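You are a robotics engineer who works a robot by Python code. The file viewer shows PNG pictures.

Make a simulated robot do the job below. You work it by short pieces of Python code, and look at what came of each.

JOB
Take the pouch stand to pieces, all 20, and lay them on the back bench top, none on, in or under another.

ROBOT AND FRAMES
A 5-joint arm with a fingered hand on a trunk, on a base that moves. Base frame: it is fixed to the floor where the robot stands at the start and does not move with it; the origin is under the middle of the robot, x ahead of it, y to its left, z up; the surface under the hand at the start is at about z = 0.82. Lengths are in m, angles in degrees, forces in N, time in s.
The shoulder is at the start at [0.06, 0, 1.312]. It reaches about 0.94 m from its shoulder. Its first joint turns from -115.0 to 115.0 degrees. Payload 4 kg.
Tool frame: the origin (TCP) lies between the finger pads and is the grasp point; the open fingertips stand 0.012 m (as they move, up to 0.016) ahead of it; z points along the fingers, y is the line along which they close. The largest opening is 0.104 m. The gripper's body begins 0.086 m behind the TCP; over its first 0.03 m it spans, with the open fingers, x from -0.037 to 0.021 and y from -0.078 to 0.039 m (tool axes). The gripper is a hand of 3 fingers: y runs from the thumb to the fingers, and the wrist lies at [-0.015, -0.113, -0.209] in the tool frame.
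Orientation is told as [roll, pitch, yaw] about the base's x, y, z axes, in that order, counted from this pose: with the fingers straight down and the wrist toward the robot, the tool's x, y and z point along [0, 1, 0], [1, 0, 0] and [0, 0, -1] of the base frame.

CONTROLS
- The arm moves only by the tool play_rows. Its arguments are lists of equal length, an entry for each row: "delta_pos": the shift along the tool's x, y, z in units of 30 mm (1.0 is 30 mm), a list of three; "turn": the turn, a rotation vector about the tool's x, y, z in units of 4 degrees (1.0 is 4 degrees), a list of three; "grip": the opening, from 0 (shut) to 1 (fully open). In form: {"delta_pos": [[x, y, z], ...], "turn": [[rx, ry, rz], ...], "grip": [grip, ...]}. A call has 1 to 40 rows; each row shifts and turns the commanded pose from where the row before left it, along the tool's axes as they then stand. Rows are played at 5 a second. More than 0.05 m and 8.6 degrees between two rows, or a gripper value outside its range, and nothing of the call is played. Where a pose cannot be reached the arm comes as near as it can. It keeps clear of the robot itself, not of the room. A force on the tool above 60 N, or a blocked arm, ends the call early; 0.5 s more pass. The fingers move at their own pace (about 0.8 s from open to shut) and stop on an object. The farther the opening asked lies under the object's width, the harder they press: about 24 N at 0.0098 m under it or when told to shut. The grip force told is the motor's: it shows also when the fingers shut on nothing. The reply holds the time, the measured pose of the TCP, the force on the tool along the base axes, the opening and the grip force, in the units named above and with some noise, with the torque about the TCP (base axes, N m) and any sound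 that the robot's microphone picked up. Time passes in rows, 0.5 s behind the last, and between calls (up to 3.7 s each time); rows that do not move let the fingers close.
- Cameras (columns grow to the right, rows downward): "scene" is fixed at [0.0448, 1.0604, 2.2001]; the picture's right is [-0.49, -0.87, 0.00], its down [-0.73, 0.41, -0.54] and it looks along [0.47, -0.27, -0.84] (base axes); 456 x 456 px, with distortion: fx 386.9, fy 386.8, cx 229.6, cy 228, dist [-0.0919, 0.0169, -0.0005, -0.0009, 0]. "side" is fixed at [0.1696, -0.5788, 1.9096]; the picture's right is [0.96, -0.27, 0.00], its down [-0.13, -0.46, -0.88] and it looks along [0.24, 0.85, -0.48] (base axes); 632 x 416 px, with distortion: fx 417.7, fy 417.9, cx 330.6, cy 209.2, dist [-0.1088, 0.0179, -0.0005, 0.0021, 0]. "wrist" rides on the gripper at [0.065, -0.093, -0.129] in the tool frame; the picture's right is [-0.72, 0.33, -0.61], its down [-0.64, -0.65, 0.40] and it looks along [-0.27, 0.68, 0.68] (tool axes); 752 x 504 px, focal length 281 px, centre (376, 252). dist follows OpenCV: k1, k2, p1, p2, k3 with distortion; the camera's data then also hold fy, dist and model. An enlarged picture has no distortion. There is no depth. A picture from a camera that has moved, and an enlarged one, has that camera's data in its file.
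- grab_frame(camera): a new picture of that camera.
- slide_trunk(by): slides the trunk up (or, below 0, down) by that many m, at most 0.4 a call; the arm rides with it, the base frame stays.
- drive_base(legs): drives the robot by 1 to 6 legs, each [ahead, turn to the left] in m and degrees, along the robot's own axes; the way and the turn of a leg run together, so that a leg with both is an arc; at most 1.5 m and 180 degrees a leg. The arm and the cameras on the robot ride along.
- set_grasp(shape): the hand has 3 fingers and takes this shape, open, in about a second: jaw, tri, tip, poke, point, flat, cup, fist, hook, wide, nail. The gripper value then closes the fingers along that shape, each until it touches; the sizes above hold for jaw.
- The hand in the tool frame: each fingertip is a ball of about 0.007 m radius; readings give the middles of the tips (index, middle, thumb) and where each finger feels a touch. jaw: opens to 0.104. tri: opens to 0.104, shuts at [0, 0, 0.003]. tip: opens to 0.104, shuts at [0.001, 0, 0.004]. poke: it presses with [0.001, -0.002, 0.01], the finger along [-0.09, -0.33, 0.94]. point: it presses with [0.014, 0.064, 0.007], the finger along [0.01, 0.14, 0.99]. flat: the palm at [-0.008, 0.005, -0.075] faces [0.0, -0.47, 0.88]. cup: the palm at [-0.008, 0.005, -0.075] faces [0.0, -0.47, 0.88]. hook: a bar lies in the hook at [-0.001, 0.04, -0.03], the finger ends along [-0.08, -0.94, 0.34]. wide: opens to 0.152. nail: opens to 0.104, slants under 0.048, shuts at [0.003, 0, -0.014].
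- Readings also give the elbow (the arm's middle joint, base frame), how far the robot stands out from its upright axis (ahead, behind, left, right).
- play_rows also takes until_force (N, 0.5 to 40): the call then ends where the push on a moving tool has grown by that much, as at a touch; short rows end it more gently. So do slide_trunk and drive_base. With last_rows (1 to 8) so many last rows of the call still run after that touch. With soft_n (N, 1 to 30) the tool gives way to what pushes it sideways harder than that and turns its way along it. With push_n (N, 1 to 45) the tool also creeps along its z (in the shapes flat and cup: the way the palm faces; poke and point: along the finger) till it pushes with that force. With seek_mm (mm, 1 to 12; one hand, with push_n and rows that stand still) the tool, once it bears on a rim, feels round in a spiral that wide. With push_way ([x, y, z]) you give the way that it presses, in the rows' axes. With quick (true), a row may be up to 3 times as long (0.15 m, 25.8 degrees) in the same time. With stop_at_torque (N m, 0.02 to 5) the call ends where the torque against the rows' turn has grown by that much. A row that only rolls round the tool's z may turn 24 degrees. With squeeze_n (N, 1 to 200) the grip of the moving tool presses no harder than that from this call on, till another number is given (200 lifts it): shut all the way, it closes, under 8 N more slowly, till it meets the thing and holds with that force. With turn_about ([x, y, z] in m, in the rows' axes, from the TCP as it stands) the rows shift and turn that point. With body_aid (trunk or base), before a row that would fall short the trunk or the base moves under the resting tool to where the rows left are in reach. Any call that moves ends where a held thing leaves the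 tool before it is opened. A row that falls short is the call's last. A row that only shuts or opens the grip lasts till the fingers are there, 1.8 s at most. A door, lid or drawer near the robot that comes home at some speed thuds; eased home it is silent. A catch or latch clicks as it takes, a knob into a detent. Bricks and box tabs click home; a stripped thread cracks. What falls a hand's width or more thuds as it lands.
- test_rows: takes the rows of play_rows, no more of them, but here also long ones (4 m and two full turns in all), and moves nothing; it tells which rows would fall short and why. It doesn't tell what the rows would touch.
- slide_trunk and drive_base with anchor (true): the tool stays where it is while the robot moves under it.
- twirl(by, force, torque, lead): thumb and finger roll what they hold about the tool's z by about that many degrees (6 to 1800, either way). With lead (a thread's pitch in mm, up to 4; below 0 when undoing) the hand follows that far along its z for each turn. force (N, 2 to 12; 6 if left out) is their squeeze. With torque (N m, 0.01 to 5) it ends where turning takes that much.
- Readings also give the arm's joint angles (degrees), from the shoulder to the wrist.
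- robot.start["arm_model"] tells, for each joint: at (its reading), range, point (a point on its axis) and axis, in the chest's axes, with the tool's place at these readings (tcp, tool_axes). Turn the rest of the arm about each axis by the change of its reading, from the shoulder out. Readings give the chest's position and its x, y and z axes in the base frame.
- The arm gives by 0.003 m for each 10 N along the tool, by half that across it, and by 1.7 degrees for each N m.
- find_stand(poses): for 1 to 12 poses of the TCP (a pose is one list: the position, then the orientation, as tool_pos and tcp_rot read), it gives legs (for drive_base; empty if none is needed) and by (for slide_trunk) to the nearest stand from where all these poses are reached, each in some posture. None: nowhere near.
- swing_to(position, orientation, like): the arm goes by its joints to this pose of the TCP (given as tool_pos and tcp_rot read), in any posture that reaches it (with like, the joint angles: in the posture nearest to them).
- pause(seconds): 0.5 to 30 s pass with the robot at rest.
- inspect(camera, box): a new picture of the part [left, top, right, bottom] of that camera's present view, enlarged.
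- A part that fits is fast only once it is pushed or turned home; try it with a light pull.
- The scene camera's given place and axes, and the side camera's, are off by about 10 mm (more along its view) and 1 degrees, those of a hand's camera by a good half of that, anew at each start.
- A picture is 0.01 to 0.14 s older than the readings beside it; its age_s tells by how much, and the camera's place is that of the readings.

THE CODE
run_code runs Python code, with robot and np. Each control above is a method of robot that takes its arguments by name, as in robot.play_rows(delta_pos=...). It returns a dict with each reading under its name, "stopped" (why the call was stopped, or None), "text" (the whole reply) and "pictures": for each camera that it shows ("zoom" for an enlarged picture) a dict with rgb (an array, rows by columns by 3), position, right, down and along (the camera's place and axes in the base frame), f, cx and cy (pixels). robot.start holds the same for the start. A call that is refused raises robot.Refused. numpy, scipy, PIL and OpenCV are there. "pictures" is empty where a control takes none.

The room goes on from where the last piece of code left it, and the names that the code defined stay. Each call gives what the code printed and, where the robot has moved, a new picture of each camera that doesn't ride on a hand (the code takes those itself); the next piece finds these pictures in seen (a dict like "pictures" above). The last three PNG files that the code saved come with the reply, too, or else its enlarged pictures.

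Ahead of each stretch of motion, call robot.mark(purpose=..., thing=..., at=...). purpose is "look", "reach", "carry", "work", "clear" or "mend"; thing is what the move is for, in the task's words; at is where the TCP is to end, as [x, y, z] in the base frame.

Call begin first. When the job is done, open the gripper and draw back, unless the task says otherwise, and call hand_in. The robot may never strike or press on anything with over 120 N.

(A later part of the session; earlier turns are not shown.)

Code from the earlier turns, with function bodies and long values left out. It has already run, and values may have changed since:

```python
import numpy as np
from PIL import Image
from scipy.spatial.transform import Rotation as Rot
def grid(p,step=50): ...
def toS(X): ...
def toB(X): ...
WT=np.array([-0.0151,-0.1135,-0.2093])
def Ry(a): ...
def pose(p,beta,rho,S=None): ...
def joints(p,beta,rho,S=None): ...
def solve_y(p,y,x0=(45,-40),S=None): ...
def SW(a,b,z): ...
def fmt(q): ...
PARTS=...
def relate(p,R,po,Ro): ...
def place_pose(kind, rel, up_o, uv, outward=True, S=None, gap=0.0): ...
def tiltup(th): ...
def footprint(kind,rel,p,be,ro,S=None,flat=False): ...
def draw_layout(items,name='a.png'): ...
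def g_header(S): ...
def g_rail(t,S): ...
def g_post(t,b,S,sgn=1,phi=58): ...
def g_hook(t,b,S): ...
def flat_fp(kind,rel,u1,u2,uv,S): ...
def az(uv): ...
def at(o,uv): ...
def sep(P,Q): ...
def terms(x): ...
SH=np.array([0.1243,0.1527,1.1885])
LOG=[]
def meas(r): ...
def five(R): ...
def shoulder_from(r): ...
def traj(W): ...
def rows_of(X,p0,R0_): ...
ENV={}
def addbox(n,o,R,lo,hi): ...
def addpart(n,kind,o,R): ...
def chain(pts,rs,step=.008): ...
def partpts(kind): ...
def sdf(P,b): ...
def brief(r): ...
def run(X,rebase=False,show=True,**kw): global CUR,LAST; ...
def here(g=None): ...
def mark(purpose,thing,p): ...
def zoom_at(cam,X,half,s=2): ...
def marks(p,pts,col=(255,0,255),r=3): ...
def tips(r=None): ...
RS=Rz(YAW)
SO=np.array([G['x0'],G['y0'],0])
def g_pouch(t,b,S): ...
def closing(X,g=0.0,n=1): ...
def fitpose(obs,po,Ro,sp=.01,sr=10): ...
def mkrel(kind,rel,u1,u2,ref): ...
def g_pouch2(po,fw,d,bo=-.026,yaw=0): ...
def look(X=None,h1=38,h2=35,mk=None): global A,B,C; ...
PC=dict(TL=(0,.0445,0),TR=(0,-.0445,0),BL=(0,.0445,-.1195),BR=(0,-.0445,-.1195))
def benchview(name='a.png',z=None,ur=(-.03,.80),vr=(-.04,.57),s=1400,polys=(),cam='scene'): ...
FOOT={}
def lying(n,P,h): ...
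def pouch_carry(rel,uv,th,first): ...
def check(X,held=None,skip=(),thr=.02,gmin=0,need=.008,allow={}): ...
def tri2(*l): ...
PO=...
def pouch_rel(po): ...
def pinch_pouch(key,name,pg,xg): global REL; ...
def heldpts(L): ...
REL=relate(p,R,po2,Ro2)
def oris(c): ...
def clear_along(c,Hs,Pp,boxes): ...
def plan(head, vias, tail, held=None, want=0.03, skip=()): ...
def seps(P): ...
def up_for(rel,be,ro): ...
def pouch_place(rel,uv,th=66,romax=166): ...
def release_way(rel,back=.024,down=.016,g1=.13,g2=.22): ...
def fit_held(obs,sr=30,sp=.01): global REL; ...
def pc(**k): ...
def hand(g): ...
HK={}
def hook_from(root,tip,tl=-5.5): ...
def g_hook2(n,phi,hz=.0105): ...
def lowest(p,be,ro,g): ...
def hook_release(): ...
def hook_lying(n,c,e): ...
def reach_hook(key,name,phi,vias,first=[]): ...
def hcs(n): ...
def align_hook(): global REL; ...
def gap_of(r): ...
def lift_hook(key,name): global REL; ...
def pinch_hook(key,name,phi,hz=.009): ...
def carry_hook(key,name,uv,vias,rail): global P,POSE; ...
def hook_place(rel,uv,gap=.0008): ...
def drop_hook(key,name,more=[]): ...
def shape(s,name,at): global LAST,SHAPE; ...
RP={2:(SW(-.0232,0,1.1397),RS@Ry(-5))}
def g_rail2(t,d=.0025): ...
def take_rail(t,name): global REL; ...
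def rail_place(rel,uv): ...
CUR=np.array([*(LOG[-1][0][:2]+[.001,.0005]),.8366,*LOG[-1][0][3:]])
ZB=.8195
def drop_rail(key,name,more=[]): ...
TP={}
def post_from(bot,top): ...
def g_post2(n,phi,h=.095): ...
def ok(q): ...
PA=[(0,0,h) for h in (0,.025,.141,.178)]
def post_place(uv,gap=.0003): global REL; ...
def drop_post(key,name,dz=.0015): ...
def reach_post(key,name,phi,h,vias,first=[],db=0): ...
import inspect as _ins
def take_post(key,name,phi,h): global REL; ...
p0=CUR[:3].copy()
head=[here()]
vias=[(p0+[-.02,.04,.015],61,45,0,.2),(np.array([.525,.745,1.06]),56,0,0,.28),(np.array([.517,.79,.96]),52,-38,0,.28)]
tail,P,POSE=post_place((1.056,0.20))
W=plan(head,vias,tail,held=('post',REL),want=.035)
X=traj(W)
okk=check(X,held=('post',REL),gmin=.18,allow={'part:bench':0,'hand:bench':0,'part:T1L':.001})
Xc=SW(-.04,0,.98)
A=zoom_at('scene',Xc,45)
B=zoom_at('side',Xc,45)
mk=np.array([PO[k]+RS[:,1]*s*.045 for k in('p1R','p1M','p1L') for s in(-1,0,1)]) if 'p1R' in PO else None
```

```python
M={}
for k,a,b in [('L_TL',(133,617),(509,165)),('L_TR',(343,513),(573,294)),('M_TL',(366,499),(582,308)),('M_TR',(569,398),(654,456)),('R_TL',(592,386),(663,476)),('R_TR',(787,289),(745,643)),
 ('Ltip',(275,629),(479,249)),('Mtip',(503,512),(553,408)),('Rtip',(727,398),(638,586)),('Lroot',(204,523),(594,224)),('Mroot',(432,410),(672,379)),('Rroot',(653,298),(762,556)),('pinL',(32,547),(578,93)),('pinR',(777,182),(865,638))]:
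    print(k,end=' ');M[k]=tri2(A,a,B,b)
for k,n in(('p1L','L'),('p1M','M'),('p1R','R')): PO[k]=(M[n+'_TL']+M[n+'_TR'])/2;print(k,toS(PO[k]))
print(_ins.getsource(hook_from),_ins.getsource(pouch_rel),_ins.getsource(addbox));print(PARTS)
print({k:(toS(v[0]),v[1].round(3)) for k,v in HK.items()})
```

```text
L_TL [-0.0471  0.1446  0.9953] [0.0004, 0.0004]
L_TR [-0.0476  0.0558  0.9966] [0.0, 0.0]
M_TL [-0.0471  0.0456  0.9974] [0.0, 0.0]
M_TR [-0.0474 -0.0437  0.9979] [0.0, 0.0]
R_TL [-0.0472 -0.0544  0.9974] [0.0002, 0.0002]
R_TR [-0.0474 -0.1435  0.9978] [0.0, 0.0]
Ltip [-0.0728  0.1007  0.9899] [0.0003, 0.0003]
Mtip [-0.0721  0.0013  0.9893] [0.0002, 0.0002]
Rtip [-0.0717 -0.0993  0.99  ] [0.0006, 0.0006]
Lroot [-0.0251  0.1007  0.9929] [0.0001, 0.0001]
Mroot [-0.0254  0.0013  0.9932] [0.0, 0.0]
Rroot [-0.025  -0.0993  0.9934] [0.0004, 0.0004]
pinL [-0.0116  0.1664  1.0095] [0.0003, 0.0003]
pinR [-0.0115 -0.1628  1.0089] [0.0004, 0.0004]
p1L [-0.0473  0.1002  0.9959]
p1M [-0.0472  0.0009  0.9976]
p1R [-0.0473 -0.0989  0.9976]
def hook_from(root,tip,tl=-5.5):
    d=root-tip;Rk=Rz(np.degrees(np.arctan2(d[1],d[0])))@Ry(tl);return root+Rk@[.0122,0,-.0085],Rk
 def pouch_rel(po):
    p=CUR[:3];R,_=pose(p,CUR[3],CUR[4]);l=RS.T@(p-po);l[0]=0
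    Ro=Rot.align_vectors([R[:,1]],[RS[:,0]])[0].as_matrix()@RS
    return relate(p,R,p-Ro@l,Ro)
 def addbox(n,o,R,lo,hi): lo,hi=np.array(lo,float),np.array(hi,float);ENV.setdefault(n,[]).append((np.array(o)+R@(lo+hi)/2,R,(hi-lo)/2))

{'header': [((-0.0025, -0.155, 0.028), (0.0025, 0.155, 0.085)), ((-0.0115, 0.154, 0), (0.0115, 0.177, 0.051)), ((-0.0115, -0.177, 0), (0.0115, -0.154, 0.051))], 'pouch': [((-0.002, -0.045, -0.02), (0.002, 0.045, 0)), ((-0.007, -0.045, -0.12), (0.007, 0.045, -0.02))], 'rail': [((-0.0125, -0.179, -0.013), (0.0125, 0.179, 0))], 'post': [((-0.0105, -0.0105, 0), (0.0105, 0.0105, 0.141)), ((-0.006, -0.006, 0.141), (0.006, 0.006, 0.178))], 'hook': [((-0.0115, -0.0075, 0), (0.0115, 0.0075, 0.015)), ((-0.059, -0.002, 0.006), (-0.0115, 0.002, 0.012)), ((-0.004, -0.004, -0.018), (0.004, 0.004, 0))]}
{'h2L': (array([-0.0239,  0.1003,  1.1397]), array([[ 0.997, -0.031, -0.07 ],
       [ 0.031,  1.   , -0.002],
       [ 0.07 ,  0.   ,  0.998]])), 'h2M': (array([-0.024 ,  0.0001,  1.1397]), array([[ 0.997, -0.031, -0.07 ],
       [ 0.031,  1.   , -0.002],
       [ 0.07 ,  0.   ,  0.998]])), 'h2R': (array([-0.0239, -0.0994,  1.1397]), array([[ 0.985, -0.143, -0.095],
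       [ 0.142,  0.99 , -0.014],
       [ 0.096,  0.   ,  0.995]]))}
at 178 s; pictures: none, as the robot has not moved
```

```python
POSE_T2L,P_T2L,REL_T2L=POSE,P,REL
for k,n in(('h1L','L'),('h1M','M'),('h1R','R')):
    o,Rk=hook_from(M[n+'root'],M[n+'tip'],-4);HK[k]=(o-RS[:,0]*.001,Rk);addpart(k,'hook',*HK[k]);print(k,toS(HK[k][0]))
for k in('p1L','p1M','p1R'): addpart(k,'pouch',PO[k],RS)
TP['T1L']=post_from(SW(0,.166,.831),M['pinL']);TP['T1R']=post_from(SW(0,-.1635,.831),M['pinR'])
print([ (toS(b[0]),b[2]) for b in ENV['R1']],[ (toS(b[0]),b[2]) for b in ENV['T1R']])
for k in('T1L','T1R'): addpart(k,'post',*TP[k])
RP[1]=(SW(-.0115,.0015,.9853),RS@Ry(-3.8));addpart('R1','rail',*RP[1])
def nom_pouch(key,yaw):
    pg,xg=g_pouch2(PO[key],.006,.0055,bo=-.026,yaw=yaw);R,_=pose(pg,*xg);l=RS.T@(pg-PO[key]);l[0]=0
    Ro=Rot.align_vectors([R[:,1]],[RS[:,0]])[0].as_matrix()@RS
    return pg,xg,relate(pg,R,pg-Ro@l,Ro)
PP={}
for k,yaw,uv in(('p1R',5,(.08,.17)),('p1M',6,(.535,.46)),('p1L',9,(.665,.455))):
    pg,xg,rel=nom_pouch(k,yaw);print(k,pg,xg,fmt(joints(pg,*xg)[0]))
    check(np.array([[*pg,*xg,.15]]*2),thr=.015)
    tl,PP[k]=pouch_place(rel,uv);print(fmt(joints(*tl[1][:3])[0]));check(traj([tl[0],tl[1]]),held=('pouch',rel),thr=.04)
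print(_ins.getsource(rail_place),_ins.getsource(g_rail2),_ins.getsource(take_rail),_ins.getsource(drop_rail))
```

```text
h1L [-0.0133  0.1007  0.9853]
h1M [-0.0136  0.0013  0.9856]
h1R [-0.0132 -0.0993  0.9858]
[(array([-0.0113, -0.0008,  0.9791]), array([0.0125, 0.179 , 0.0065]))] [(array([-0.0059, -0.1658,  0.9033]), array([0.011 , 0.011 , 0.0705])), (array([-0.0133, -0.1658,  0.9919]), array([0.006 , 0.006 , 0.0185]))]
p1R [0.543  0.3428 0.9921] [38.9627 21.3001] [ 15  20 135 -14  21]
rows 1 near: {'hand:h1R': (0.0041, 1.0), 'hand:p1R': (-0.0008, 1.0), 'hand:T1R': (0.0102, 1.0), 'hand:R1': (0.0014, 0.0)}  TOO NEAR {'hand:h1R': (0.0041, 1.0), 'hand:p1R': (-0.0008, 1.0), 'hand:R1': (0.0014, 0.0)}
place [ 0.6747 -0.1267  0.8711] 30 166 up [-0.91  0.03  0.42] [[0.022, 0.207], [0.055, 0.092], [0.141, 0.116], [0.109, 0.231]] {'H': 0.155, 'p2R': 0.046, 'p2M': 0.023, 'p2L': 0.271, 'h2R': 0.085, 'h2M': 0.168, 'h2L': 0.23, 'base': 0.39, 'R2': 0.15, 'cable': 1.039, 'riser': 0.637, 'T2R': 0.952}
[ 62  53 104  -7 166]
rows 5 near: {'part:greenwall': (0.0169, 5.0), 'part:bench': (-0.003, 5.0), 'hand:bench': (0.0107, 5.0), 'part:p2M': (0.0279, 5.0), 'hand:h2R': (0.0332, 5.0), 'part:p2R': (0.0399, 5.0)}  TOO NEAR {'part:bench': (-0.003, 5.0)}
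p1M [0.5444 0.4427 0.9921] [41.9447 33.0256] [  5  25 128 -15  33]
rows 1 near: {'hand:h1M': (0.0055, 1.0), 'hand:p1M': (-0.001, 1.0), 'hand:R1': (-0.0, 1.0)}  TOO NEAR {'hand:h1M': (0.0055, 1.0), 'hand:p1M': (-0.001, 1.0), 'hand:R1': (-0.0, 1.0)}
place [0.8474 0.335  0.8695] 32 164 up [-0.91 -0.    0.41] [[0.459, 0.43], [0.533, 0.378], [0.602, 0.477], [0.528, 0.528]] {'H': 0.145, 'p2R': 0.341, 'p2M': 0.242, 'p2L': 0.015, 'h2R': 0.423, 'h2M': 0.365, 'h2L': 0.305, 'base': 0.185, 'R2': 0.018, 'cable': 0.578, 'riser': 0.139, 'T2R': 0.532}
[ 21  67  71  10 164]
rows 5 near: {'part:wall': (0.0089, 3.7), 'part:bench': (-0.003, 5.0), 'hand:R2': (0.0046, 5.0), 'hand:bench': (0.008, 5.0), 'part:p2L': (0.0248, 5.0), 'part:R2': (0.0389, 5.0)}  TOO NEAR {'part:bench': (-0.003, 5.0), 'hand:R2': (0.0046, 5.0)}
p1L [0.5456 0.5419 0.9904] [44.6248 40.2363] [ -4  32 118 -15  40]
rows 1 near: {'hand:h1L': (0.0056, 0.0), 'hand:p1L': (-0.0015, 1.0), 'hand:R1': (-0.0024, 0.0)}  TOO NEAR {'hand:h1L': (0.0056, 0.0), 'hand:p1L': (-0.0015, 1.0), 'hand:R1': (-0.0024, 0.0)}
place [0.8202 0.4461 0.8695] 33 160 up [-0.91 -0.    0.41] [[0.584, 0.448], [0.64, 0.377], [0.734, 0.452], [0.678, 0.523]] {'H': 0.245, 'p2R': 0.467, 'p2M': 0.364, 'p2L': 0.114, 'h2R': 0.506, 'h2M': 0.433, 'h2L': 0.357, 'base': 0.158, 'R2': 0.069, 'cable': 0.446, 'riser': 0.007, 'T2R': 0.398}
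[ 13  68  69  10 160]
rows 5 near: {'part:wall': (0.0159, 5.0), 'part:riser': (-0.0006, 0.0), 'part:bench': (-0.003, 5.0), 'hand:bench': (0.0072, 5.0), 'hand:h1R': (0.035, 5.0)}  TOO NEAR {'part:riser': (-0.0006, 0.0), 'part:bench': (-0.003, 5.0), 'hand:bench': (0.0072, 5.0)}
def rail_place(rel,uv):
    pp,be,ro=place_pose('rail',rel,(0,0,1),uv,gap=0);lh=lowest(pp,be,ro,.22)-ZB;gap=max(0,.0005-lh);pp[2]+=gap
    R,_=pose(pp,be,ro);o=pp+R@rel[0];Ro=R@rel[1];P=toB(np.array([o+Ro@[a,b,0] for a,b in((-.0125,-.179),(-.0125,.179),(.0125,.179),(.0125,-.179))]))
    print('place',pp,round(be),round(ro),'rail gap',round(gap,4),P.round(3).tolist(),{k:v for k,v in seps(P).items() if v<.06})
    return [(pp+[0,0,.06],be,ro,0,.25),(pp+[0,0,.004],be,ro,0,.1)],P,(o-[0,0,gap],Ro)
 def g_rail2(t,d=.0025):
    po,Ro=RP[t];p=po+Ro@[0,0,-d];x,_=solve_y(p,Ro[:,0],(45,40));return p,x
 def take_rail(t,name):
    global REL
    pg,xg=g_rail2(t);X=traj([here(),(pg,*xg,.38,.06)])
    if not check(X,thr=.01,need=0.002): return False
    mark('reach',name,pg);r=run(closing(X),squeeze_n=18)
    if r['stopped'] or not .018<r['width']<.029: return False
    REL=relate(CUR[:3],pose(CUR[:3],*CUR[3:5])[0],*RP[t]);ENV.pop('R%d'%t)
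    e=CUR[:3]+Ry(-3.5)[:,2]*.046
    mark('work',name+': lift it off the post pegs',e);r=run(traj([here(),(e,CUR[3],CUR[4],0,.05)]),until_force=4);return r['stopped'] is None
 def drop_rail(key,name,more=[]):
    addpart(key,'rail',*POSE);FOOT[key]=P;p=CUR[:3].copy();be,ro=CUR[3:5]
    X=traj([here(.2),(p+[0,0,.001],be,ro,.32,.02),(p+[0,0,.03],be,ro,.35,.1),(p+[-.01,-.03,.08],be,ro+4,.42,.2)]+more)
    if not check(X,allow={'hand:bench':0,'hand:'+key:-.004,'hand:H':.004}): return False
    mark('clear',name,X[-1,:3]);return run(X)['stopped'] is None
at 178 s; pictures: none, as the robot has not moved
```

```python
def near(p,x,g,names):
    R,_=pose(p,*x);H=hand(g);L=H.copy();H[:,:3]=H[:,:3]@R.T+p;o={}
    for n in names:
        d=np.min([sdf(H[:,:3],b)-H[:,3] for b in ENV[n]],0);i=d.argmin();o[n]=(round(float(d[i])*1000,1),L[i,:3].round(3).tolist())
    return o
for key in('p1R','p1M','p1L'):
    for yaw in(0,5,9,13,17):
        pg,xg=g_pouch2(PO[key],.006,.0055,bo=-.026,yaw=yaw)
        print(key,yaw,xg.round(0),near(pg,xg,.15,['R1','h'+key[1:]]+(['T1R'] if key=='p1R' else ['h1R' if key=='p1M' else 'h1M'])))
```

```text
p1R 0 [40. 27.] {'R1': (1.3, [-0.011, 0.023, -0.003]), 'h1R': (6.1, [0.007, 0.022, -0.008]), 'T1R': (4.5, [-0.011, 0.047, -0.028])}
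p1R 5 [39. 21.] {'R1': (1.4, [-0.011, 0.023, -0.003]), 'h1R': (4.1, [0.007, 0.022, -0.008]), 'T1R': (10.2, [-0.011, 0.042, -0.023])}
p1R 9 [38. 17.] {'R1': (1.7, [-0.011, 0.023, -0.003]), 'h1R': (2.7, [0.007, 0.022, -0.008]), 'T1R': (14.4, [-0.011, 0.042, -0.023])}
p1R 13 [38. 12.] {'R1': (2.0, [-0.011, 0.023, -0.003]), 'h1R': (1.8, [0.007, 0.022, -0.008]), 'T1R': (18.0, [-0.011, 0.033, -0.012])}
p1R 17 [37.  7.] {'R1': (2.4, [-0.011, 0.023, -0.003]), 'h1R': (1.4, [0.007, 0.022, -0.008]), 'T1R': (20.9, [-0.011, 0.028, -0.007])}
p1M 0 [45. 41.] {'R1': (-0.3, [-0.011, 0.023, -0.003]), 'h1M': (8.4, [0.007, 0.022, -0.008]), 'h1R': (33.9, [-0.011, 0.041, -0.041])}
p1M 5 [42. 34.] {'R1': (-0.1, [-0.011, 0.023, -0.003]), 'h1M': (5.9, [0.007, 0.022, -0.008]), 'h1R': (40.7, [-0.011, 0.044, -0.034])}
p1M 9 [41. 29.] {'R1': (0.2, [-0.011, 0.023, -0.003]), 'h1M': (4.2, [0.007, 0.022, -0.008]), 'h1R': (45.9, [-0.011, 0.044, -0.034])}
p1M 13 [40. 24.] {'R1': (0.6, [-0.011, 0.023, -0.003]), 'h1M': (2.9, [0.007, 0.022, -0.008]), 'h1R': (51.1, [-0.011, 0.044, -0.034])}
p1M 17 [39. 20.] {'R1': (1.0, [-0.011, 0.023, -0.003]), 'h1M': (2.0, [0.007, 0.022, -0.008]), 'h1R': (54.2, [-0.011, 0.028, -0.007])}
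p1L 0 [52. 53.] {'R1': (-4.2, [-0.011, 0.028, -0.007]), 'h1L': (9.9, [0.007, 0.018, -0.002]), 'h1M': (23.2, [-0.011, 0.038, -0.048])}
p1L 5 [47. 46.] {'R1': (-2.9, [-0.011, 0.028, -0.007]), 'h1L': (7.6, [0.007, 0.022, -0.008]), 'h1M': (31.7, [-0.011, 0.038, -0.048])}
p1L 9 [45. 40.] {'R1': (-2.4, [-0.011, 0.023, -0.003]), 'h1L': (5.6, [0.007, 0.022, -0.008]), 'h1M': (38.0, [-0.011, 0.038, -0.048])}
p1L 13 [43. 35.] {'R1': (-2.1, [-0.011, 0.023, -0.003]), 'h1L': (4.0, [0.007, 0.022, -0.008]), 'h1M': (44.0, [-0.011, 0.041, -0.041])}
p1L 17 [41. 30.] {'R1': (-1.7, [-0.011, 0.023, -0.003]), 'h1L': (2.9, [0.007, 0.022, -0.008]), 'h1M': (49.6, [-0.011, 0.041, -0.041])}
at 178 s; pictures: none, as the robot has not moved
```

```python
import io,contextlib
def quiet(f,*a,**k):
    with contextlib.redirect_stdout(io.StringIO()): return f(*a,**k)
addpart('T2L','post',*POSE_T2L);FOOT['T2L']=P_T2L
def gaps(X,held=None,skip=(),gmin=0):
    out={}
    for x in X:
        R,_=pose(x[:3],x[3],x[4]);q,E,D=joints(x[:3],x[3],x[4])
        if not ok(q): out['JOINT']=-1
        H=hand(max(x[5],gmin));H[:,:3]=H[:,:3]@R.T+x[:3];H=np.vstack([H,chain([x[:3]+R@WT,E,SH],[.05,.065,.065])]);sets=[('hand',H)]
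        if held: P=(partpts(held[0])@held[1][1].T+held[1][0])@R.T+x[:3];sets.append(('part',np.c_[P,np.zeros(len(P))]))
        for n,bs in ENV.items():
            if n in skip: continue
            for sn,Hs in sets:
                d=min((sdf(Hs[:,:3],b)-Hs[:,3]).min() for b in bs);out[sn+':'+n]=min(out.get(sn+':'+n,9),round(float(d),3))
    return out
def score_pouch(rel,uv,skip=()):
    global CUR
    tl,Pq=quiet(pouch_place,rel,uv);g=gaps(traj(tl)[::2],('pouch',rel),skip=skip+('bench',));c=CUR;CUR=np.array([*tl[1][0],*tl[1][1:3],0.])
    try: g2=gaps(traj(release_way(rel)),skip=skip+('bench',))
    finally: CUR=c
    for k,v in g2.items(): g[k]=min(g.get(k,9),v)
    s=seps(Pq);print(uv,{k:v for k,v in g.items() if v<.03},{k:v for k,v in s.items() if v<.04},'v',Pq[:,1].min().round(3),Pq[:,1].max().round(3));return Pq
rel=nom_pouch('p1M',9)[2]
for uv in[(.56,.455),(.58,.45),(.60,.45),(.62,.445),(.64,.44)]: score_pouch(rel,uv,('p1R','p1M'))
rel=nom_pouch('p1L',12)[2]
for uv in[(.97,.06),(.99,.06),(1.02,.058),(.98,.075),(.97,.26)]: print(score_pouch(rel,uv,('p1R','p1M','p1L')).round(3).tolist())
rel=nom_pouch('p1R',7)[2]
for uv in[(.08,.17),(.085,.16),(.085,.145)]: score_pouch(rel,uv,('p1R',))
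```

```text
(0.56, 0.455) {'part:wall': 0.014, 'hand:R2': -0.013} {'R2': 0.005} v 0.373 0.523
(0.58, 0.45) {'part:wall': 0.019, 'hand:R2': -0.012} {'R2': 0.011} v 0.368 0.518
(0.6, 0.45) {'part:wall': 0.019, 'hand:R2': -0.006} {'R2': 0.022} v 0.369 0.518
(0.62, 0.445) {'part:wall': 0.024, 'hand:R2': 0.003} {'R2': 0.03} v 0.364 0.514
(0.64, 0.44) {'part:wall': 0.029, 'part:riser': 0.025, 'hand:R2': 0.013} {'R2': 0.039, 'riser': 0.033} v 0.359 0.509
(0.97, 0.06) {} {'base': 0.005, 'T2L': 0.034} v 0.009 0.109
[[0.898, 0.099], [0.906, 0.009], [1.026, 0.02], [1.018, 0.109]]
(0.99, 0.06) {'part:T2L': 0.011} {'base': 0.009, 'T2L': 0.013} v 0.011 0.108
[[0.919, 0.101], [0.925, 0.011], [1.045, 0.018], [1.039, 0.108]]
(1.02, 0.058) {'part:T2R': 0.027, 'part:T2L': 0.007} {'base': 0.025, 'T2R': 0.028, 'T2L': 0.007} v 0.011 0.105
[[0.951, 0.101], [0.953, 0.011], [1.073, 0.015], [1.071, 0.105]]
(0.98, 0.075) {'part:T2L': 0.021} {'base': -0.007, 'T2L': 0.023} v 0.024 0.125
[[0.908, 0.114], [0.916, 0.024], [1.036, 0.035], [1.028, 0.125]]
(0.97, 0.26) {'part:riser': 0.016, 'hand:base': -0.015, 'hand:h1L': -0.036, 'hand:T1L': -0.01, 'hand:R1': -0.007, 'part:T2L': 0.005} {'base': 0.011, 'riser': 0.017, 'T2L': 0.011} v 0.198 0.318
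[[0.892, 0.284], [0.917, 0.198], [1.032, 0.231], [1.007, 0.318]]
(0.08, 0.17) {'part:greenwall': 0.016} {'p2M': 0.023} v 0.091 0.232
(0.085, 0.16) {'part:greenwall': 0.021, 'hand:h2R': 0.029, 'part:p2M': 0.027} {'p2M': 0.021} v 0.081 0.222
(0.085, 0.145) {'part:greenwall': 0.021, 'part:p2M': 0.028} {'p2M': 0.026} v 0.065 0.207
at 178 s; pictures: none, as the robot has not moved
```

```python
pgR,xgR=g_rail2(1);relR=relate(pgR,pose(pgR,*xgR)[0],*RP[1]);print(xgR)
for uv in[(.49,.215),(.50,.22),(.51,.225)]:
    tl,PR,_=rail_place(relR,uv);print({k:v for k,v in gaps(traj(tl)[::2],('rail',relR),skip=('R1','p1R','p1M','p1L','h1R','h1M','h1L','bench'),gmin=.35).items() if v<.035})
relM=nom_pouch('p1M',9)[2];relL=nom_pouch('p1L',12)[2]
for uv in[(.52,.455),(.53,.46),(.535,.465)]: PM=score_pouch(relM,uv,('p1R','p1M'))
for uv in[(.645,.445),(.655,.44),(.66,.45)]: PL=score_pouch(relL,uv,('p1R','p1M','p1L'));print('   to p1M',round(sep(PM,PL),3),'to R1',round(sep(PR,PL),3))
PL2=score_pouch(relL,(.985,.058),('p1R','p1M','p1L'));PM2=score_pouch(relM,(.645,.445),('p1R','p1M'))
PRr=score_pouch(nom_pouch('p1R',7)[2],(.085,.155),('p1R',))
benchview('a.png',ur=(-.03,1.25),s=1100,polys=[PR,PM,PL,PL2,PRr]+list(FOOT.values()))
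```

```text
[49.3108 40.777 ]
place [0.672  0.2543 0.8359] 46 44 rail gap 0.0059 [[0.361, 0.091], [0.635, 0.32], [0.619, 0.339], [0.345, 0.11]] {'h2M': 0.036, 'h2L': 0.014, 'base': 0.033, 'R2': 0.021}
{'hand:base': 0.013, 'part:base': 0.03, 'part:h2L': 0.018, 'hand:R2': 0.009, 'part:R2': 0.021, 'hand:T1R': -0.018}
place [0.6745 0.2652 0.8359] 46 44 rail gap 0.0059 [[0.368, 0.098], [0.647, 0.322], [0.632, 0.342], [0.353, 0.118]] {'h2M': 0.047, 'h2L': 0.014, 'base': 0.03, 'R2': 0.021}
{'hand:base': 0.011, 'part:base': 0.028, 'part:h2L': 0.019, 'hand:R2': 0.01, 'part:R2': 0.021, 'hand:T1R': -0.027}
place [0.6771 0.2761 0.8359] 46 44 rail gap 0.0059 [[0.376, 0.106], [0.659, 0.325], [0.644, 0.344], [0.361, 0.125]] {'h2M': 0.058, 'h2L': 0.015, 'base': 0.028, 'R2': 0.021}
{'hand:base': 0.013, 'part:base': 0.025, 'part:h2L': 0.02, 'hand:R2': 0.012, 'part:R2': 0.021, 'hand:T1R': -0.028}
(0.52, 0.455) {'part:wall': 0.014, 'part:p2L': 0.019, 'hand:R2': 0.001} {'p2L': 0.01, 'R2': 0.02} v 0.374 0.523
(0.53, 0.46) {'part:wall': 0.009, 'part:p2L': 0.025, 'hand:R2': -0.001} {'p2L': 0.015, 'R2': 0.017} v 0.379 0.528
(0.535, 0.465) {'part:wall': 0.004, 'part:p2L': 0.029, 'hand:R2': 0.0} {'p2L': 0.017, 'R2': 0.018} v 0.383 0.533
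(0.645, 0.445) {'part:wall': 0.025, 'part:riser': 0.019, 'hand:R2': 0.009} {'riser': 0.027} v 0.365 0.513
   to p1M -0.002 to R1 0.027
(0.655, 0.44) {'part:riser': 0.009, 'hand:R2': 0.014, 'hand:h1R': 0.028} {'riser': 0.017} v 0.361 0.508
   to p1M 0.009 to R1 0.018
(0.66, 0.45) {'part:wall': 0.02, 'part:riser': 0.004, 'hand:R2': 0.014} {'riser': 0.012} v 0.371 0.518
   to p1M 0.008 to R1 0.023
(0.985, 0.058) {'part:T2L': 0.017} {'base': 0.01, 'T2L': 0.018} v 0.009 0.106
(0.645, 0.445) {'part:wall': 0.024, 'part:riser': 0.02, 'hand:R2': 0.015} {'riser': 0.028} v 0.364 0.514
(0.085, 0.155) {'part:greenwall': 0.021, 'part:p2M': 0.027} {'p2M': 0.023} v 0.076 0.217
at 178 s; pictures: a.png
```

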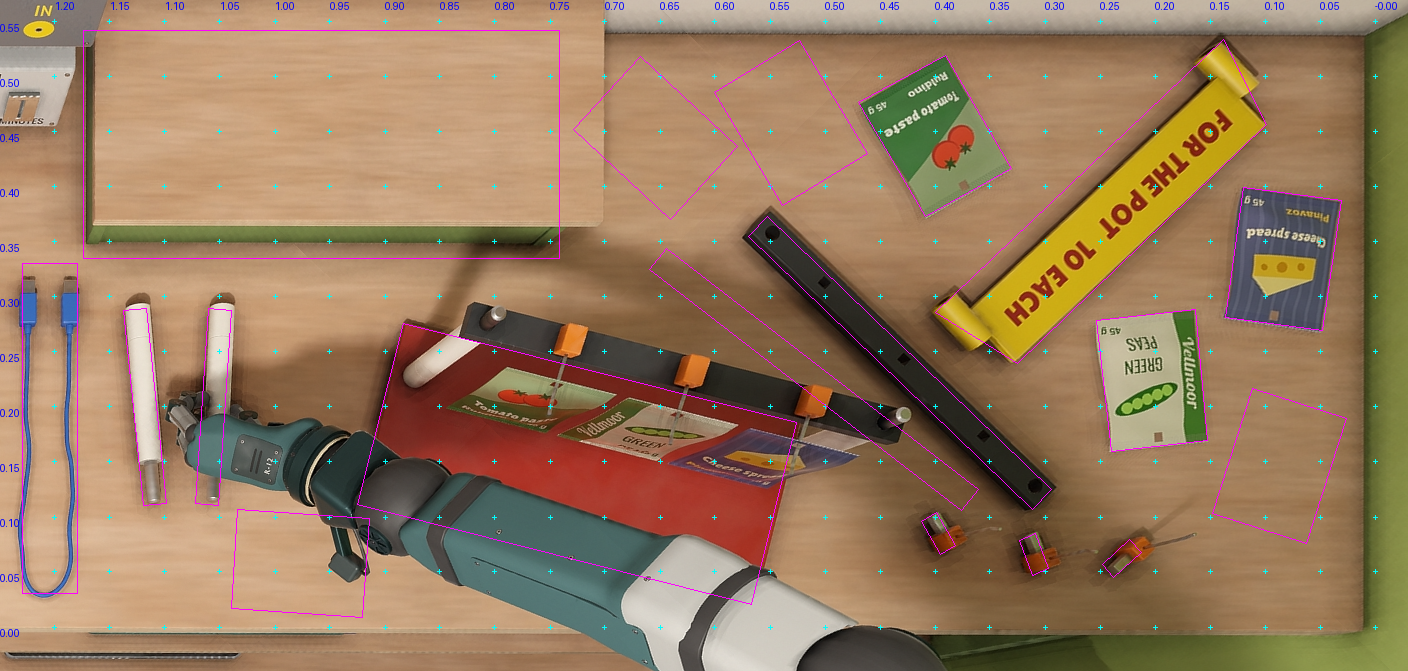

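```python
def g_rail3(t,b,d=.0025):
    po,Ro=RP[t];p=po+Ro@[0,b,-d];x,_=solve_y(p,Ro[:,0],(45,40));return p,x
SK=('R1','p1R','p1M','p1L','h1R','h1M','h1L','bench')
for b in(0,-.025,-.045,-.065):
    pgR,xgR=g_rail3(1,b);relR=relate(pgR,pose(pgR,*xgR)[0],*RP[1]);res=[]
    for u in np.arange(.46,.58,.005):
        for v in np.arange(.17,.31,.01):
            tl,PR,_=quiet(rail_place,relR,(u,v));s=min(seps(PR).values())
            if s<.012 or PR[:,1].min()<.01: continue
            g=gaps(traj(tl)[[0,2,-1]],('rail',relR),skip=SK,gmin=.35);k=min(g,key=g.get);res.append((min(g[k],s-.005),round(u,3),round(v,3),k,g[k],s,g['hand:T1R']))
    print(b,xgR.round(0),fmt(joints(pgR,*xgR)[0]));[print('   ',r) for r in sorted(res)[::-1][:5]]
```

```text
0 [49. 41.] [  5  32 124 -25  41]
    (-0.002, np.float64(0.47), np.float64(0.21), 'hand:R2', -0.002, 0.017, -0.001)
    (-0.004, np.float64(0.465), np.float64(0.21), 'hand:R2', -0.004, 0.014, 0.003)
    (-0.005, np.float64(0.475), np.float64(0.21), 'hand:T1R', -0.005, 0.016, -0.005)
    (-0.009, np.float64(0.48), np.float64(0.21), 'hand:T1R', -0.009, 0.014, -0.009)
    (-0.011, np.float64(0.48), np.float64(0.22), 'hand:T1R', -0.011, 0.013, -0.011)
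-0.025 [48. 38.] [  7  31 125 -24  38]
    (0.003, np.float64(0.485), np.float64(0.21), 'hand:R2', 0.003, 0.012, 0.005)
    (0.001, np.float64(0.48), np.float64(0.21), 'hand:R2', 0.001, 0.014, 0.008)
    (-0.0, np.float64(0.475), np.float64(0.21), 'hand:R2', -0.0, 0.016, 0.012)
    (-0.001, np.float64(0.485), np.float64(0.22), 'hand:R2', -0.001, 0.015, 0.001)
    (-0.002, np.float64(0.47), np.float64(0.21), 'hand:R2', -0.002, 0.017, 0.015)
-0.045 [47. 35.] [  9  29 127 -23  35]
    (0.003, np.float64(0.5), np.float64(0.22), 'hand:R2', 0.003, 0.015, 0.004)
    (0.002, np.float64(0.485), np.float64(0.21), 'hand:R2', 0.002, 0.012, 0.018)
    (0.001, np.float64(0.505), np.float64(0.22), 'hand:T1R', 0.001, 0.013, 0.001)
    (0.001, np.float64(0.495), np.float64(0.22), 'hand:R2', 0.001, 0.017, 0.008)
    (0.001, np.float64(0.48), np.float64(0.21), 'hand:R2', 0.001, 0.014, 0.021)
-0.065 [46. 33.] [ 11  28 128 -22  33]
    (0.006, np.float64(0.51), np.float64(0.22), 'hand:R2', 0.006, 0.012, 0.012)
    (0.004, np.float64(0.505), np.float64(0.22), 'hand:R2', 0.004, 0.013, 0.015)
    (0.002, np.float64(0.515), np.float64(0.23), 'hand:R2', 0.002, 0.018, 0.004)
    (0.002, np.float64(0.5), np.float64(0.22), 'hand:R2', 0.002, 0.015, 0.018)
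    (0.002, np.float64(0.485), np.float64(0.21), 'hand:R2', 0.002, 0.012, 0.032)
at 178 s; pictures: none, as the robot has not moved
```

```python
print([(toB(b[0][None])[0].round(3),b[0][2].round(3),b[2].round(3)) for b in ENV['riser']],FOOT['riser'],FOOT['base'],[(toS(b[0]),b[2]) for b in ENV['base']])
for b in(.03,0,-.03):
    pgR,xgR=g_rail3(1,b);relR=relate(pgR,pose(pgR,*xgR)[0],*RP[1]);res=[]
    for u in np.arange(.66,.86,.02):
        for v in np.arange(.255,.325,.005):
            tl,PR,_=quiet(rail_place,relR,(u,v));s=min(seps(PR).values())
            if s<.005: continue
            g=gaps(traj(tl)[[0,2,-1]],('rail',relR),skip=SK,gmin=.33);k=min(g,key=g.get);res.append((min(g[k],s),round(float(u),3),round(float(v),3),{k:v for k,v in g.items() if v<.03},{k:v for k,v in seps(PR).items() if v<.04}))
    print(b,xgR.round(0),fmt(joints(pgR,*xgR)[0]));[print('   ',r) for r in sorted(res,key=lambda r:-r[0])[:6]]
```

```text
Traceback (most recent call last):
  File "code78", line 1, in <module>
    print([(toB(b[0][None])[0].round(3),b[0][2].round(3),b[2].round(3)) for b in ENV['riser']],FOOT['riser'],FOOT['base'],[(toS(b[0]),b[2]) for b in ENV['base']])
                                                                                                                            ~~~^^^^^^
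  File "code8", line 85, in toS
    c,s=np.cos(PP[2]),np.sin(PP[2]);d=np.array(X)[:2]-PP[:2];return np.array([c*d[0]+s*d[1],-s*d[0]+c*d[1],X[2]])
               ~~^^^
KeyError: 2
at 178 s; pictures: none, as the robot has not moved
```

```python
import types,dis
def gl(co):
    s={i.argval for i in dis.get_instructions(co) if i.opname=='LOAD_GLOBAL'}
    for c in co.co_consts:
        if isinstance(c,types.CodeType): s|=gl(c)
    return s
mine={'PP','M','PM','PL','PR','PM2','PL2','PRr','gaps','near','res','rel','tl','head','vias','tail','quiet','SK','b','u','v','s','g','k','n','o','Rk','mk','Xc','px','px2','p0','okk','W','f','fn','a','im','key','yaw','pg','xg','uv','io'}
for n_,f_ in list(globals().items()):
    if isinstance(f_,types.FunctionType) and f_.__code__.co_filename.startswith('code'):
        c_=gl(f_.__code__)&mine
        if c_: print(n_,c_)
PP=np.array([SO[0],SO[1],np.arctan2(RS[1,0],RS[0,0])]);print(PP,toS(PO['p2M']),toS(PO['p1L']),toS(SW(.1,.2,.9)))
```

```text
fit {'PP'}
toS {'PP'}
quiet {'io'}
score_pouch {'quiet', 'gaps'}
[ 0.5979  0.4662 -0.0134] [-0.0608  0.0011  1.1492] [-0.0474  0.101   0.9959] [0.1 0.2 0.9]
at 178 s; pictures: none, as the robot has not moved
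```

```python
TP['T1L']=post_from(SW(0,.1668,.831),M['pinL']);TP['T1R']=post_from(SW(0,-.1627,.831),M['pinR'])
for k in('T1L','T1R'): addpart(k,'post',*TP[k])
RP[1]=(SW(-.0115,.0023,.9853),RS@Ry(-3.8));addpart('R1','rail',*RP[1])
print([(toB(b[0][None])[0].round(3),b[0][2].round(3),b[2].round(3)) for b in ENV['riser']],FOOT['riser'],FOOT['base'],[(toS(b[0]),b[2]) for b in ENV['base']])
for b in(.03,0,-.03):
    pgR,xgR=g_rail3(1,b);relR=relate(pgR,pose(pgR,*xgR)[0],*RP[1]);res=[]
    for u in np.arange(.66,.86,.02):
        for v in np.arange(.255,.325,.005):
            tl,PR,_=quiet(rail_place,relR,(u,v));s=min(seps(PR).values())
            if s<.005: continue
            g=gaps(traj(tl)[[0,2,-1]],('rail',relR),skip=SK,gmin=.33);k=min(g,key=g.get);res.append((min(g[k],s),round(float(u),3),round(float(v),3),{k:v for k,v in g.items() if v<.03},{k:v for k,v in seps(PR).items() if v<.04}))
    print(b,xgR.round(0),fmt(joints(pgR,*xgR)[0]));[print('   ',r) for r in sorted(res,key=lambda r:-r[0])[:6]]
```

```text
[(array([0.958, 0.439]), np.float64(0.865), array([0.104, 0.216, 0.046]))] [[0.741 0.335]
 [1.174 0.335]
 [1.174 0.542]
 [0.741 0.542]] [[0.5672 0.0207]
 [0.9248 0.111 ]
 [0.8831 0.2762]
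 [0.5255 0.1859]] [(array([-0.0431, -0.0017,  0.8265]), array([0.0855, 0.185 , 0.0065]))]
0.03 [51. 44.] [  2  34 121 -26  44]
    (-0.002, 0.76, 0.27, {'hand:riser': 0.004, 'part:riser': 0.006, 'hand:base': -0.002, 'part:base': 0.006}, {'base': 0.008, 'riser': 0.006})
    (-0.002, 0.78, 0.27, {'hand:riser': 0.004, 'part:riser': 0.01, 'hand:base': -0.002, 'part:base': 0.003}, {'base': 0.006, 'riser': 0.01})
    (-0.002, 0.78, 0.275, {'hand:riser': -0.001, 'part:riser': 0.005, 'hand:base': -0.002, 'part:base': 0.008}, {'base': 0.011, 'riser': 0.005})
0 [49. 41.] [  5  32 123 -25  41]
    (-0.003, 0.74, 0.265, {'part:riser': 0.007, 'hand:base': -0.003, 'part:base': 0.003}, {'base': 0.005, 'riser': 0.007})
    (-0.003, 0.76, 0.265, {'hand:riser': 0.022, 'part:riser': 0.012, 'hand:base': -0.003, 'part:base': 0.003}, {'base': 0.005, 'riser': 0.012})
    (-0.003, 0.76, 0.27, {'hand:riser': 0.018, 'part:riser': 0.007, 'hand:base': -0.003, 'part:base': 0.007}, {'base': 0.009, 'riser': 0.007})
    (-0.003, 0.78, 0.27, {'hand:riser': 0.011, 'part:riser': 0.012, 'hand:base': -0.003, 'part:base': 0.002}, {'base': 0.005, 'riser': 0.012})
    (-0.003, 0.78, 0.275, {'hand:riser': 0.006, 'part:riser': 0.006, 'hand:base': -0.003, 'part:base': 0.007}, {'base': 0.01, 'riser': 0.006})
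    (-0.003, 0.8, 0.28, {'hand:riser': -0.0, 'part:riser': 0.006, 'hand:base': -0.003, 'part:base': 0.006}, {'base': 0.009, 'riser': 0.006})
-0.03 [48. 37.] [  7  30 126 -24  37]
    (-0.003, 0.74, 0.265, {'part:riser': 0.008, 'hand:base': -0.003, 'part:base': 0.004, 'hand:T1R': 0.024}, {'base': 0.006, 'riser': 0.008})
    (-0.003, 0.76, 0.265, {'part:riser': 0.014, 'hand:base': -0.003, 'part:base': 0.004}, {'base': 0.006, 'riser': 0.014})
    (-0.003, 0.76, 0.27, {'part:riser': 0.008, 'hand:base': -0.003, 'part:base': 0.009}, {'base': 0.011, 'riser': 0.008})
    (-0.003, 0.78, 0.275, {'hand:riser': 0.023, 'part:riser': 0.008, 'hand:base': -0.003, 'part:base': 0.007}, {'base': 0.009, 'riser': 0.008})
    (-0.003, 0.8, 0.28, {'hand:riser': 0.006, 'part:riser': 0.007, 'hand:base': -0.003, 'part:base': 0.005}, {'base': 0.008, 'riser': 0.007})
    (-0.003, 0.82, 0.285, {'hand:riser': -0.001, 'part:riser': 0.006, 'hand:base': -0.003, 'part:base': 0.005}, {'base': 0.007, 'riser': 0.006})
at 178 s; pictures: none, as the robot has not moved
```

```python
def rail_place2(rel,uv,roll=0,pitch=0,g=.22):
    upo=Rot.from_euler('yx',[roll,pitch],degrees=True).apply([0,0,1.])
    pp,be,ro=place_pose('rail',rel,upo,uv,gap=0);lh=lowest(pp,be,ro,g)-ZB;gap=max(0,.0005-lh);pp[2]+=gap
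    R,_=pose(pp,be,ro);o=pp+R@rel[0];Ro=R@rel[1];P=toB(np.array([o+Ro@[a,b,0] for a,b in((-.0125,-.179),(-.0125,.179),(.0125,.179),(.0125,-.179))]))
    d=Ro[:,1].copy();d[2]=0;d/=np.linalg.norm(d);Rf=np.stack([np.cross(d,[0,0,1]),d,[0,0,1]],1)
    print('place',pp,round(be),round(ro),'rail gap',round(gap,4),'middle over bench',round(o[2]-.013-ZB,4),P.round(3).tolist(),{k:v for k,v in seps(P).items() if v<.06})
    return [(pp+[0,0,.06],be,ro,0,.25),(pp+[0,0,.002],be,ro,0,.1)],P,(np.array([o[0],o[1],ZB+.013]),Rf),o[2]-.013-ZB
for b in(0,-.03,-.05):
  pgR,xgR=g_rail3(1,b);relR=relate(pgR,pose(pgR,*xgR)[0],*RP[1])
  for roll in(-10,0,8,16):
    for pitch in(-3,0,3):
        res=[]
        for u in np.arange(.47,.54,.01):
            for v in np.arange(-.015,.016,.005)+.215+(u-.5)*.75:
                tl,PR,_,hh=quiet(rail_place2,relR,(u,v),roll,pitch);s=min(seps(PR).values())
                if s<.009: continue
                g=gaps(np.array([[*w[0],w[1],w[2],.33] for w in tl]),None,skip=[n for n in ENV if n not in('R2','T1R','base','h2L','h2M')]);k=min(g,key=g.get);res.append((min(g[k],s),round(float(u),3),round(float(v),3),k,g[k],s,round(float(hh),4)))
        if res: print(b,roll,pitch,sorted(res)[-1])
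print([(l[1]['ft_force'],l[1]['width']) for l in LOG[-16:-11]])
```

```text
0 -10 -3 (0.004, 0.53, 0.248, 'hand:R2', 0.004, 0.014, 0.0112)
0 -10 0 (0.005, 0.53, 0.243, 'hand:R2', 0.005, 0.012, 0.009)
0 -10 3 (0.007, 0.53, 0.243, 'hand:R2', 0.007, 0.015, 0.0112)
0 0 -3 (0.0, 0.47, 0.207, 'hand:R2', 0.0, 0.011, 0.0094)
0 0 0 (0.002, 0.47, 0.197, 'hand:R2', 0.002, 0.009, 0.0059)
0 0 3 (-0.0, 0.47, 0.197, 'hand:T1R', -0.0, 0.01, 0.0094)
0 8 -3 (0.009, 0.47, 0.197, 'hand:R2', 0.009, 0.009, 0.0109)
0 8 0 (0.009, 0.48, 0.195, 'hand:T1R', 0.009, 0.009, 0.0033)
0 8 3 (0.009, 0.48, 0.19, 'hand:T1R', 0.012, 0.009, 0.0109)
0 16 -3 (0.012, 0.48, 0.205, 'hand:R2', 0.015, 0.012, 0.0119)
0 16 0 (0.015, 0.48, 0.195, 'hand:R2', 0.015, 0.015, 0.0048)
0 16 3 (0.012, 0.49, 0.197, 'hand:base', 0.013, 0.012, 0.0119)
-0.03 -10 -3 (0.003, 0.54, 0.255, 'hand:T1R', 0.003, 0.026, 0.0112)
-0.03 -10 0 (0.003, 0.54, 0.255, 'hand:R2', 0.003, 0.029, 0.0086)
-0.03 -10 3 (0.007, 0.54, 0.25, 'hand:R2', 0.007, 0.023, 0.0112)
-0.03 0 -3 (0.002, 0.49, 0.217, 'hand:R2', 0.002, 0.01, 0.0094)
-0.03 0 0 (0.002, 0.49, 0.212, 'hand:R2', 0.002, 0.012, 0.0055)
-0.03 0 3 (0.008, 0.48, 0.2, 'hand:R2', 0.008, 0.012, 0.0094)
-0.03 8 -3 (0.009, 0.49, 0.212, 'hand:R2', 0.009, 0.013, 0.0109)
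-0.03 8 0 (0.01, 0.5, 0.205, 'hand:R2', 0.012, 0.01, 0.0028)
-0.03 8 3 (0.014, 0.49, 0.202, 'hand:R2', 0.015, 0.014, 0.0109)
-0.03 16 -3 (0.015, 0.51, 0.217, 'hand:base', 0.016, 0.015, 0.0119)
-0.03 16 0 (0.016, 0.5, 0.205, 'hand:R2', 0.016, 0.016, 0.0048)
-0.03 16 3 (0.012, 0.49, 0.197, 'hand:R2', 0.021, 0.012, 0.0119)
-0.05 -10 -3 (0.001, 0.54, 0.26, 'hand:T1R', 0.001, 0.031, 0.0113)
-0.05 -10 0 (0.001, 0.54, 0.255, 'hand:T1R', 0.001, 0.029, 0.0083)
-0.05 -10 3 (0.004, 0.54, 0.255, 'hand:R2', 0.004, 0.018, 0.0112)
-0.05 0 -3 (0.002, 0.5, 0.225, 'hand:R2', 0.002, 0.011, 0.0094)
-0.05 0 0 (0.005, 0.5, 0.215, 'hand:R2', 0.005, 0.01, 0.0052)
-0.05 0 3 (0.01, 0.5, 0.21, 'hand:R2', 0.01, 0.014, 0.0094)
-0.05 8 -3 (0.01, 0.51, 0.223, 'hand:R2', 0.01, 0.014, 0.0109)
-0.05 8 0 (0.013, 0.52, 0.215, 'hand:T1R', 0.013, 0.013, 0.0026)
-0.05 8 3 (0.015, 0.5, 0.205, 'hand:R2', 0.017, 0.015, 0.0109)
-0.05 16 -3 (0.015, 0.51, 0.217, 'hand:R2', 0.016, 0.015, 0.0119)
-0.05 16 0 (0.014, 0.53, 0.223, 'hand:base', 0.017, 0.014, 0.0049)
-0.05 16 3 (0.012, 0.49, 0.197, 'hand:R2', 0.02, 0.012, 0.0119)
[([0.3, -0.6, -0.2], 0.0601), ([-0.8, -0.1, 0.2], 0.0454), ([0.0, -0.1, 0.1], 0.0212), ([0.2, -0.2, -1.5], 0.0204), ([-0.3, -0.8, -1.6], 0.0208)]
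at 178 s; pictures: none, as the robot has not moved
```

```python
POSE,P,REL=POSE_T2L,P_T2L,REL_T2L
if drop_post('T2L','upper left post',dz=.002):
    pg,xg=g_pouch2(PO['p1R'],.006,.005,bo=-.026,yaw=6);pre=pg+[0,0,.026]+RS[:,0]*.005
    W=plan([here()],[(np.array([.49,.74,.99]),48,-36,.36,.3),(np.array([.485,.58,1.06]),43,-12,.28,.3),(np.array([.515,.42,1.07]),39,10,.22,.3)],[(pre+[-.002,.005,.025],xg[0]-1,xg[1]-2,.2,.25),(pre,*xg,.2,.1)],want=.04);X=traj(W)
    if check(X,thr=.04):
        mark('reach','lower right pouch',pg);r=run(X)
        look(pg,30,28,np.array([PO['p1R']+RS[:,1]*s*.0445 for s in(-1,0,1)]+list(tips())))
```

```text
rows 9 near: {'hand:bench': (-0.0011, 0.0), 'hand:T2R': (0.005, 4.0), 'hand:T2L': (-0.0014, 0.0)}  
time_s: 180.6 | tool_pos: [0.5168, 0.7966, 0.9032] | ft_force: [-0.5, 0.3, 0.3] | torque: [0.0, 0.0, 0.0] | width: 0.0427 | gripper_force: 0.1 | shape: jaw | fingertips: [[0.0055, 0.0295, 0.0041], [-0.0113, 0.0289, 0.0047], [-0.0001, -0.03, 0.0031]] | joint angles: [-24.2, 63.5, 0.0, 72.5, 0.0, -6.9, -47.3] | joints allow a turn about the tool's z of: [0.0, 0.0] | chest position: [0.0747, 0.1177, 1.1904]
   err mm [0.1 1.1 0.9] deg [ 0.09 -0.24  0.16] shoulder [0.1232 0.1532 1.19  ]
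vias [([0.51, 0.717, 0.956], 49, -32), ([0.503, 0.58, 1.035], 45, -9), ([0.531, 0.418, 1.05], 40, 9)]
rows 17 near: {'hand:p1L': (0.0343, 6.7), 'hand:h1L': (0.0376, 8.0), 'hand:h1R': (0.0126, 17.0), 'hand:p1R': (0.0142, 17.0), 'hand:T1R': (0.0177, 17.0), 'hand:R1': (0.0215, 17.0)}  
time_s: 184.4 | tool_pos: [0.5486, 0.3418, 1.0192] | ft_force: [-0.5, 0.6, -0.1] | torque: [0.0, 0.0, 0.0] | width: 0.0224 | gripper_force: 0.0 | shape: jaw | fingertips: [[0.0065, 0.0187, 0.0039], [-0.0107, 0.0175, 0.0028], [0.0, -0.0187, 0.003]] | joint angles: [14.7, 15.5, 0.0, 133.9, 0.0, -7.9, 19.9] | joints allow a turn about the tool's z of: [0.0, 0.0] | chest position: [0.0748, 0.1175, 1.1905]
   err mm [ 0.6 -0.9  0.6] deg [-0.23  0.18  0.1 ] shoulder [0.1242 0.1522 1.19  ]
at 184 s; pictures: scene, side, a.png, b.png, c.png
```

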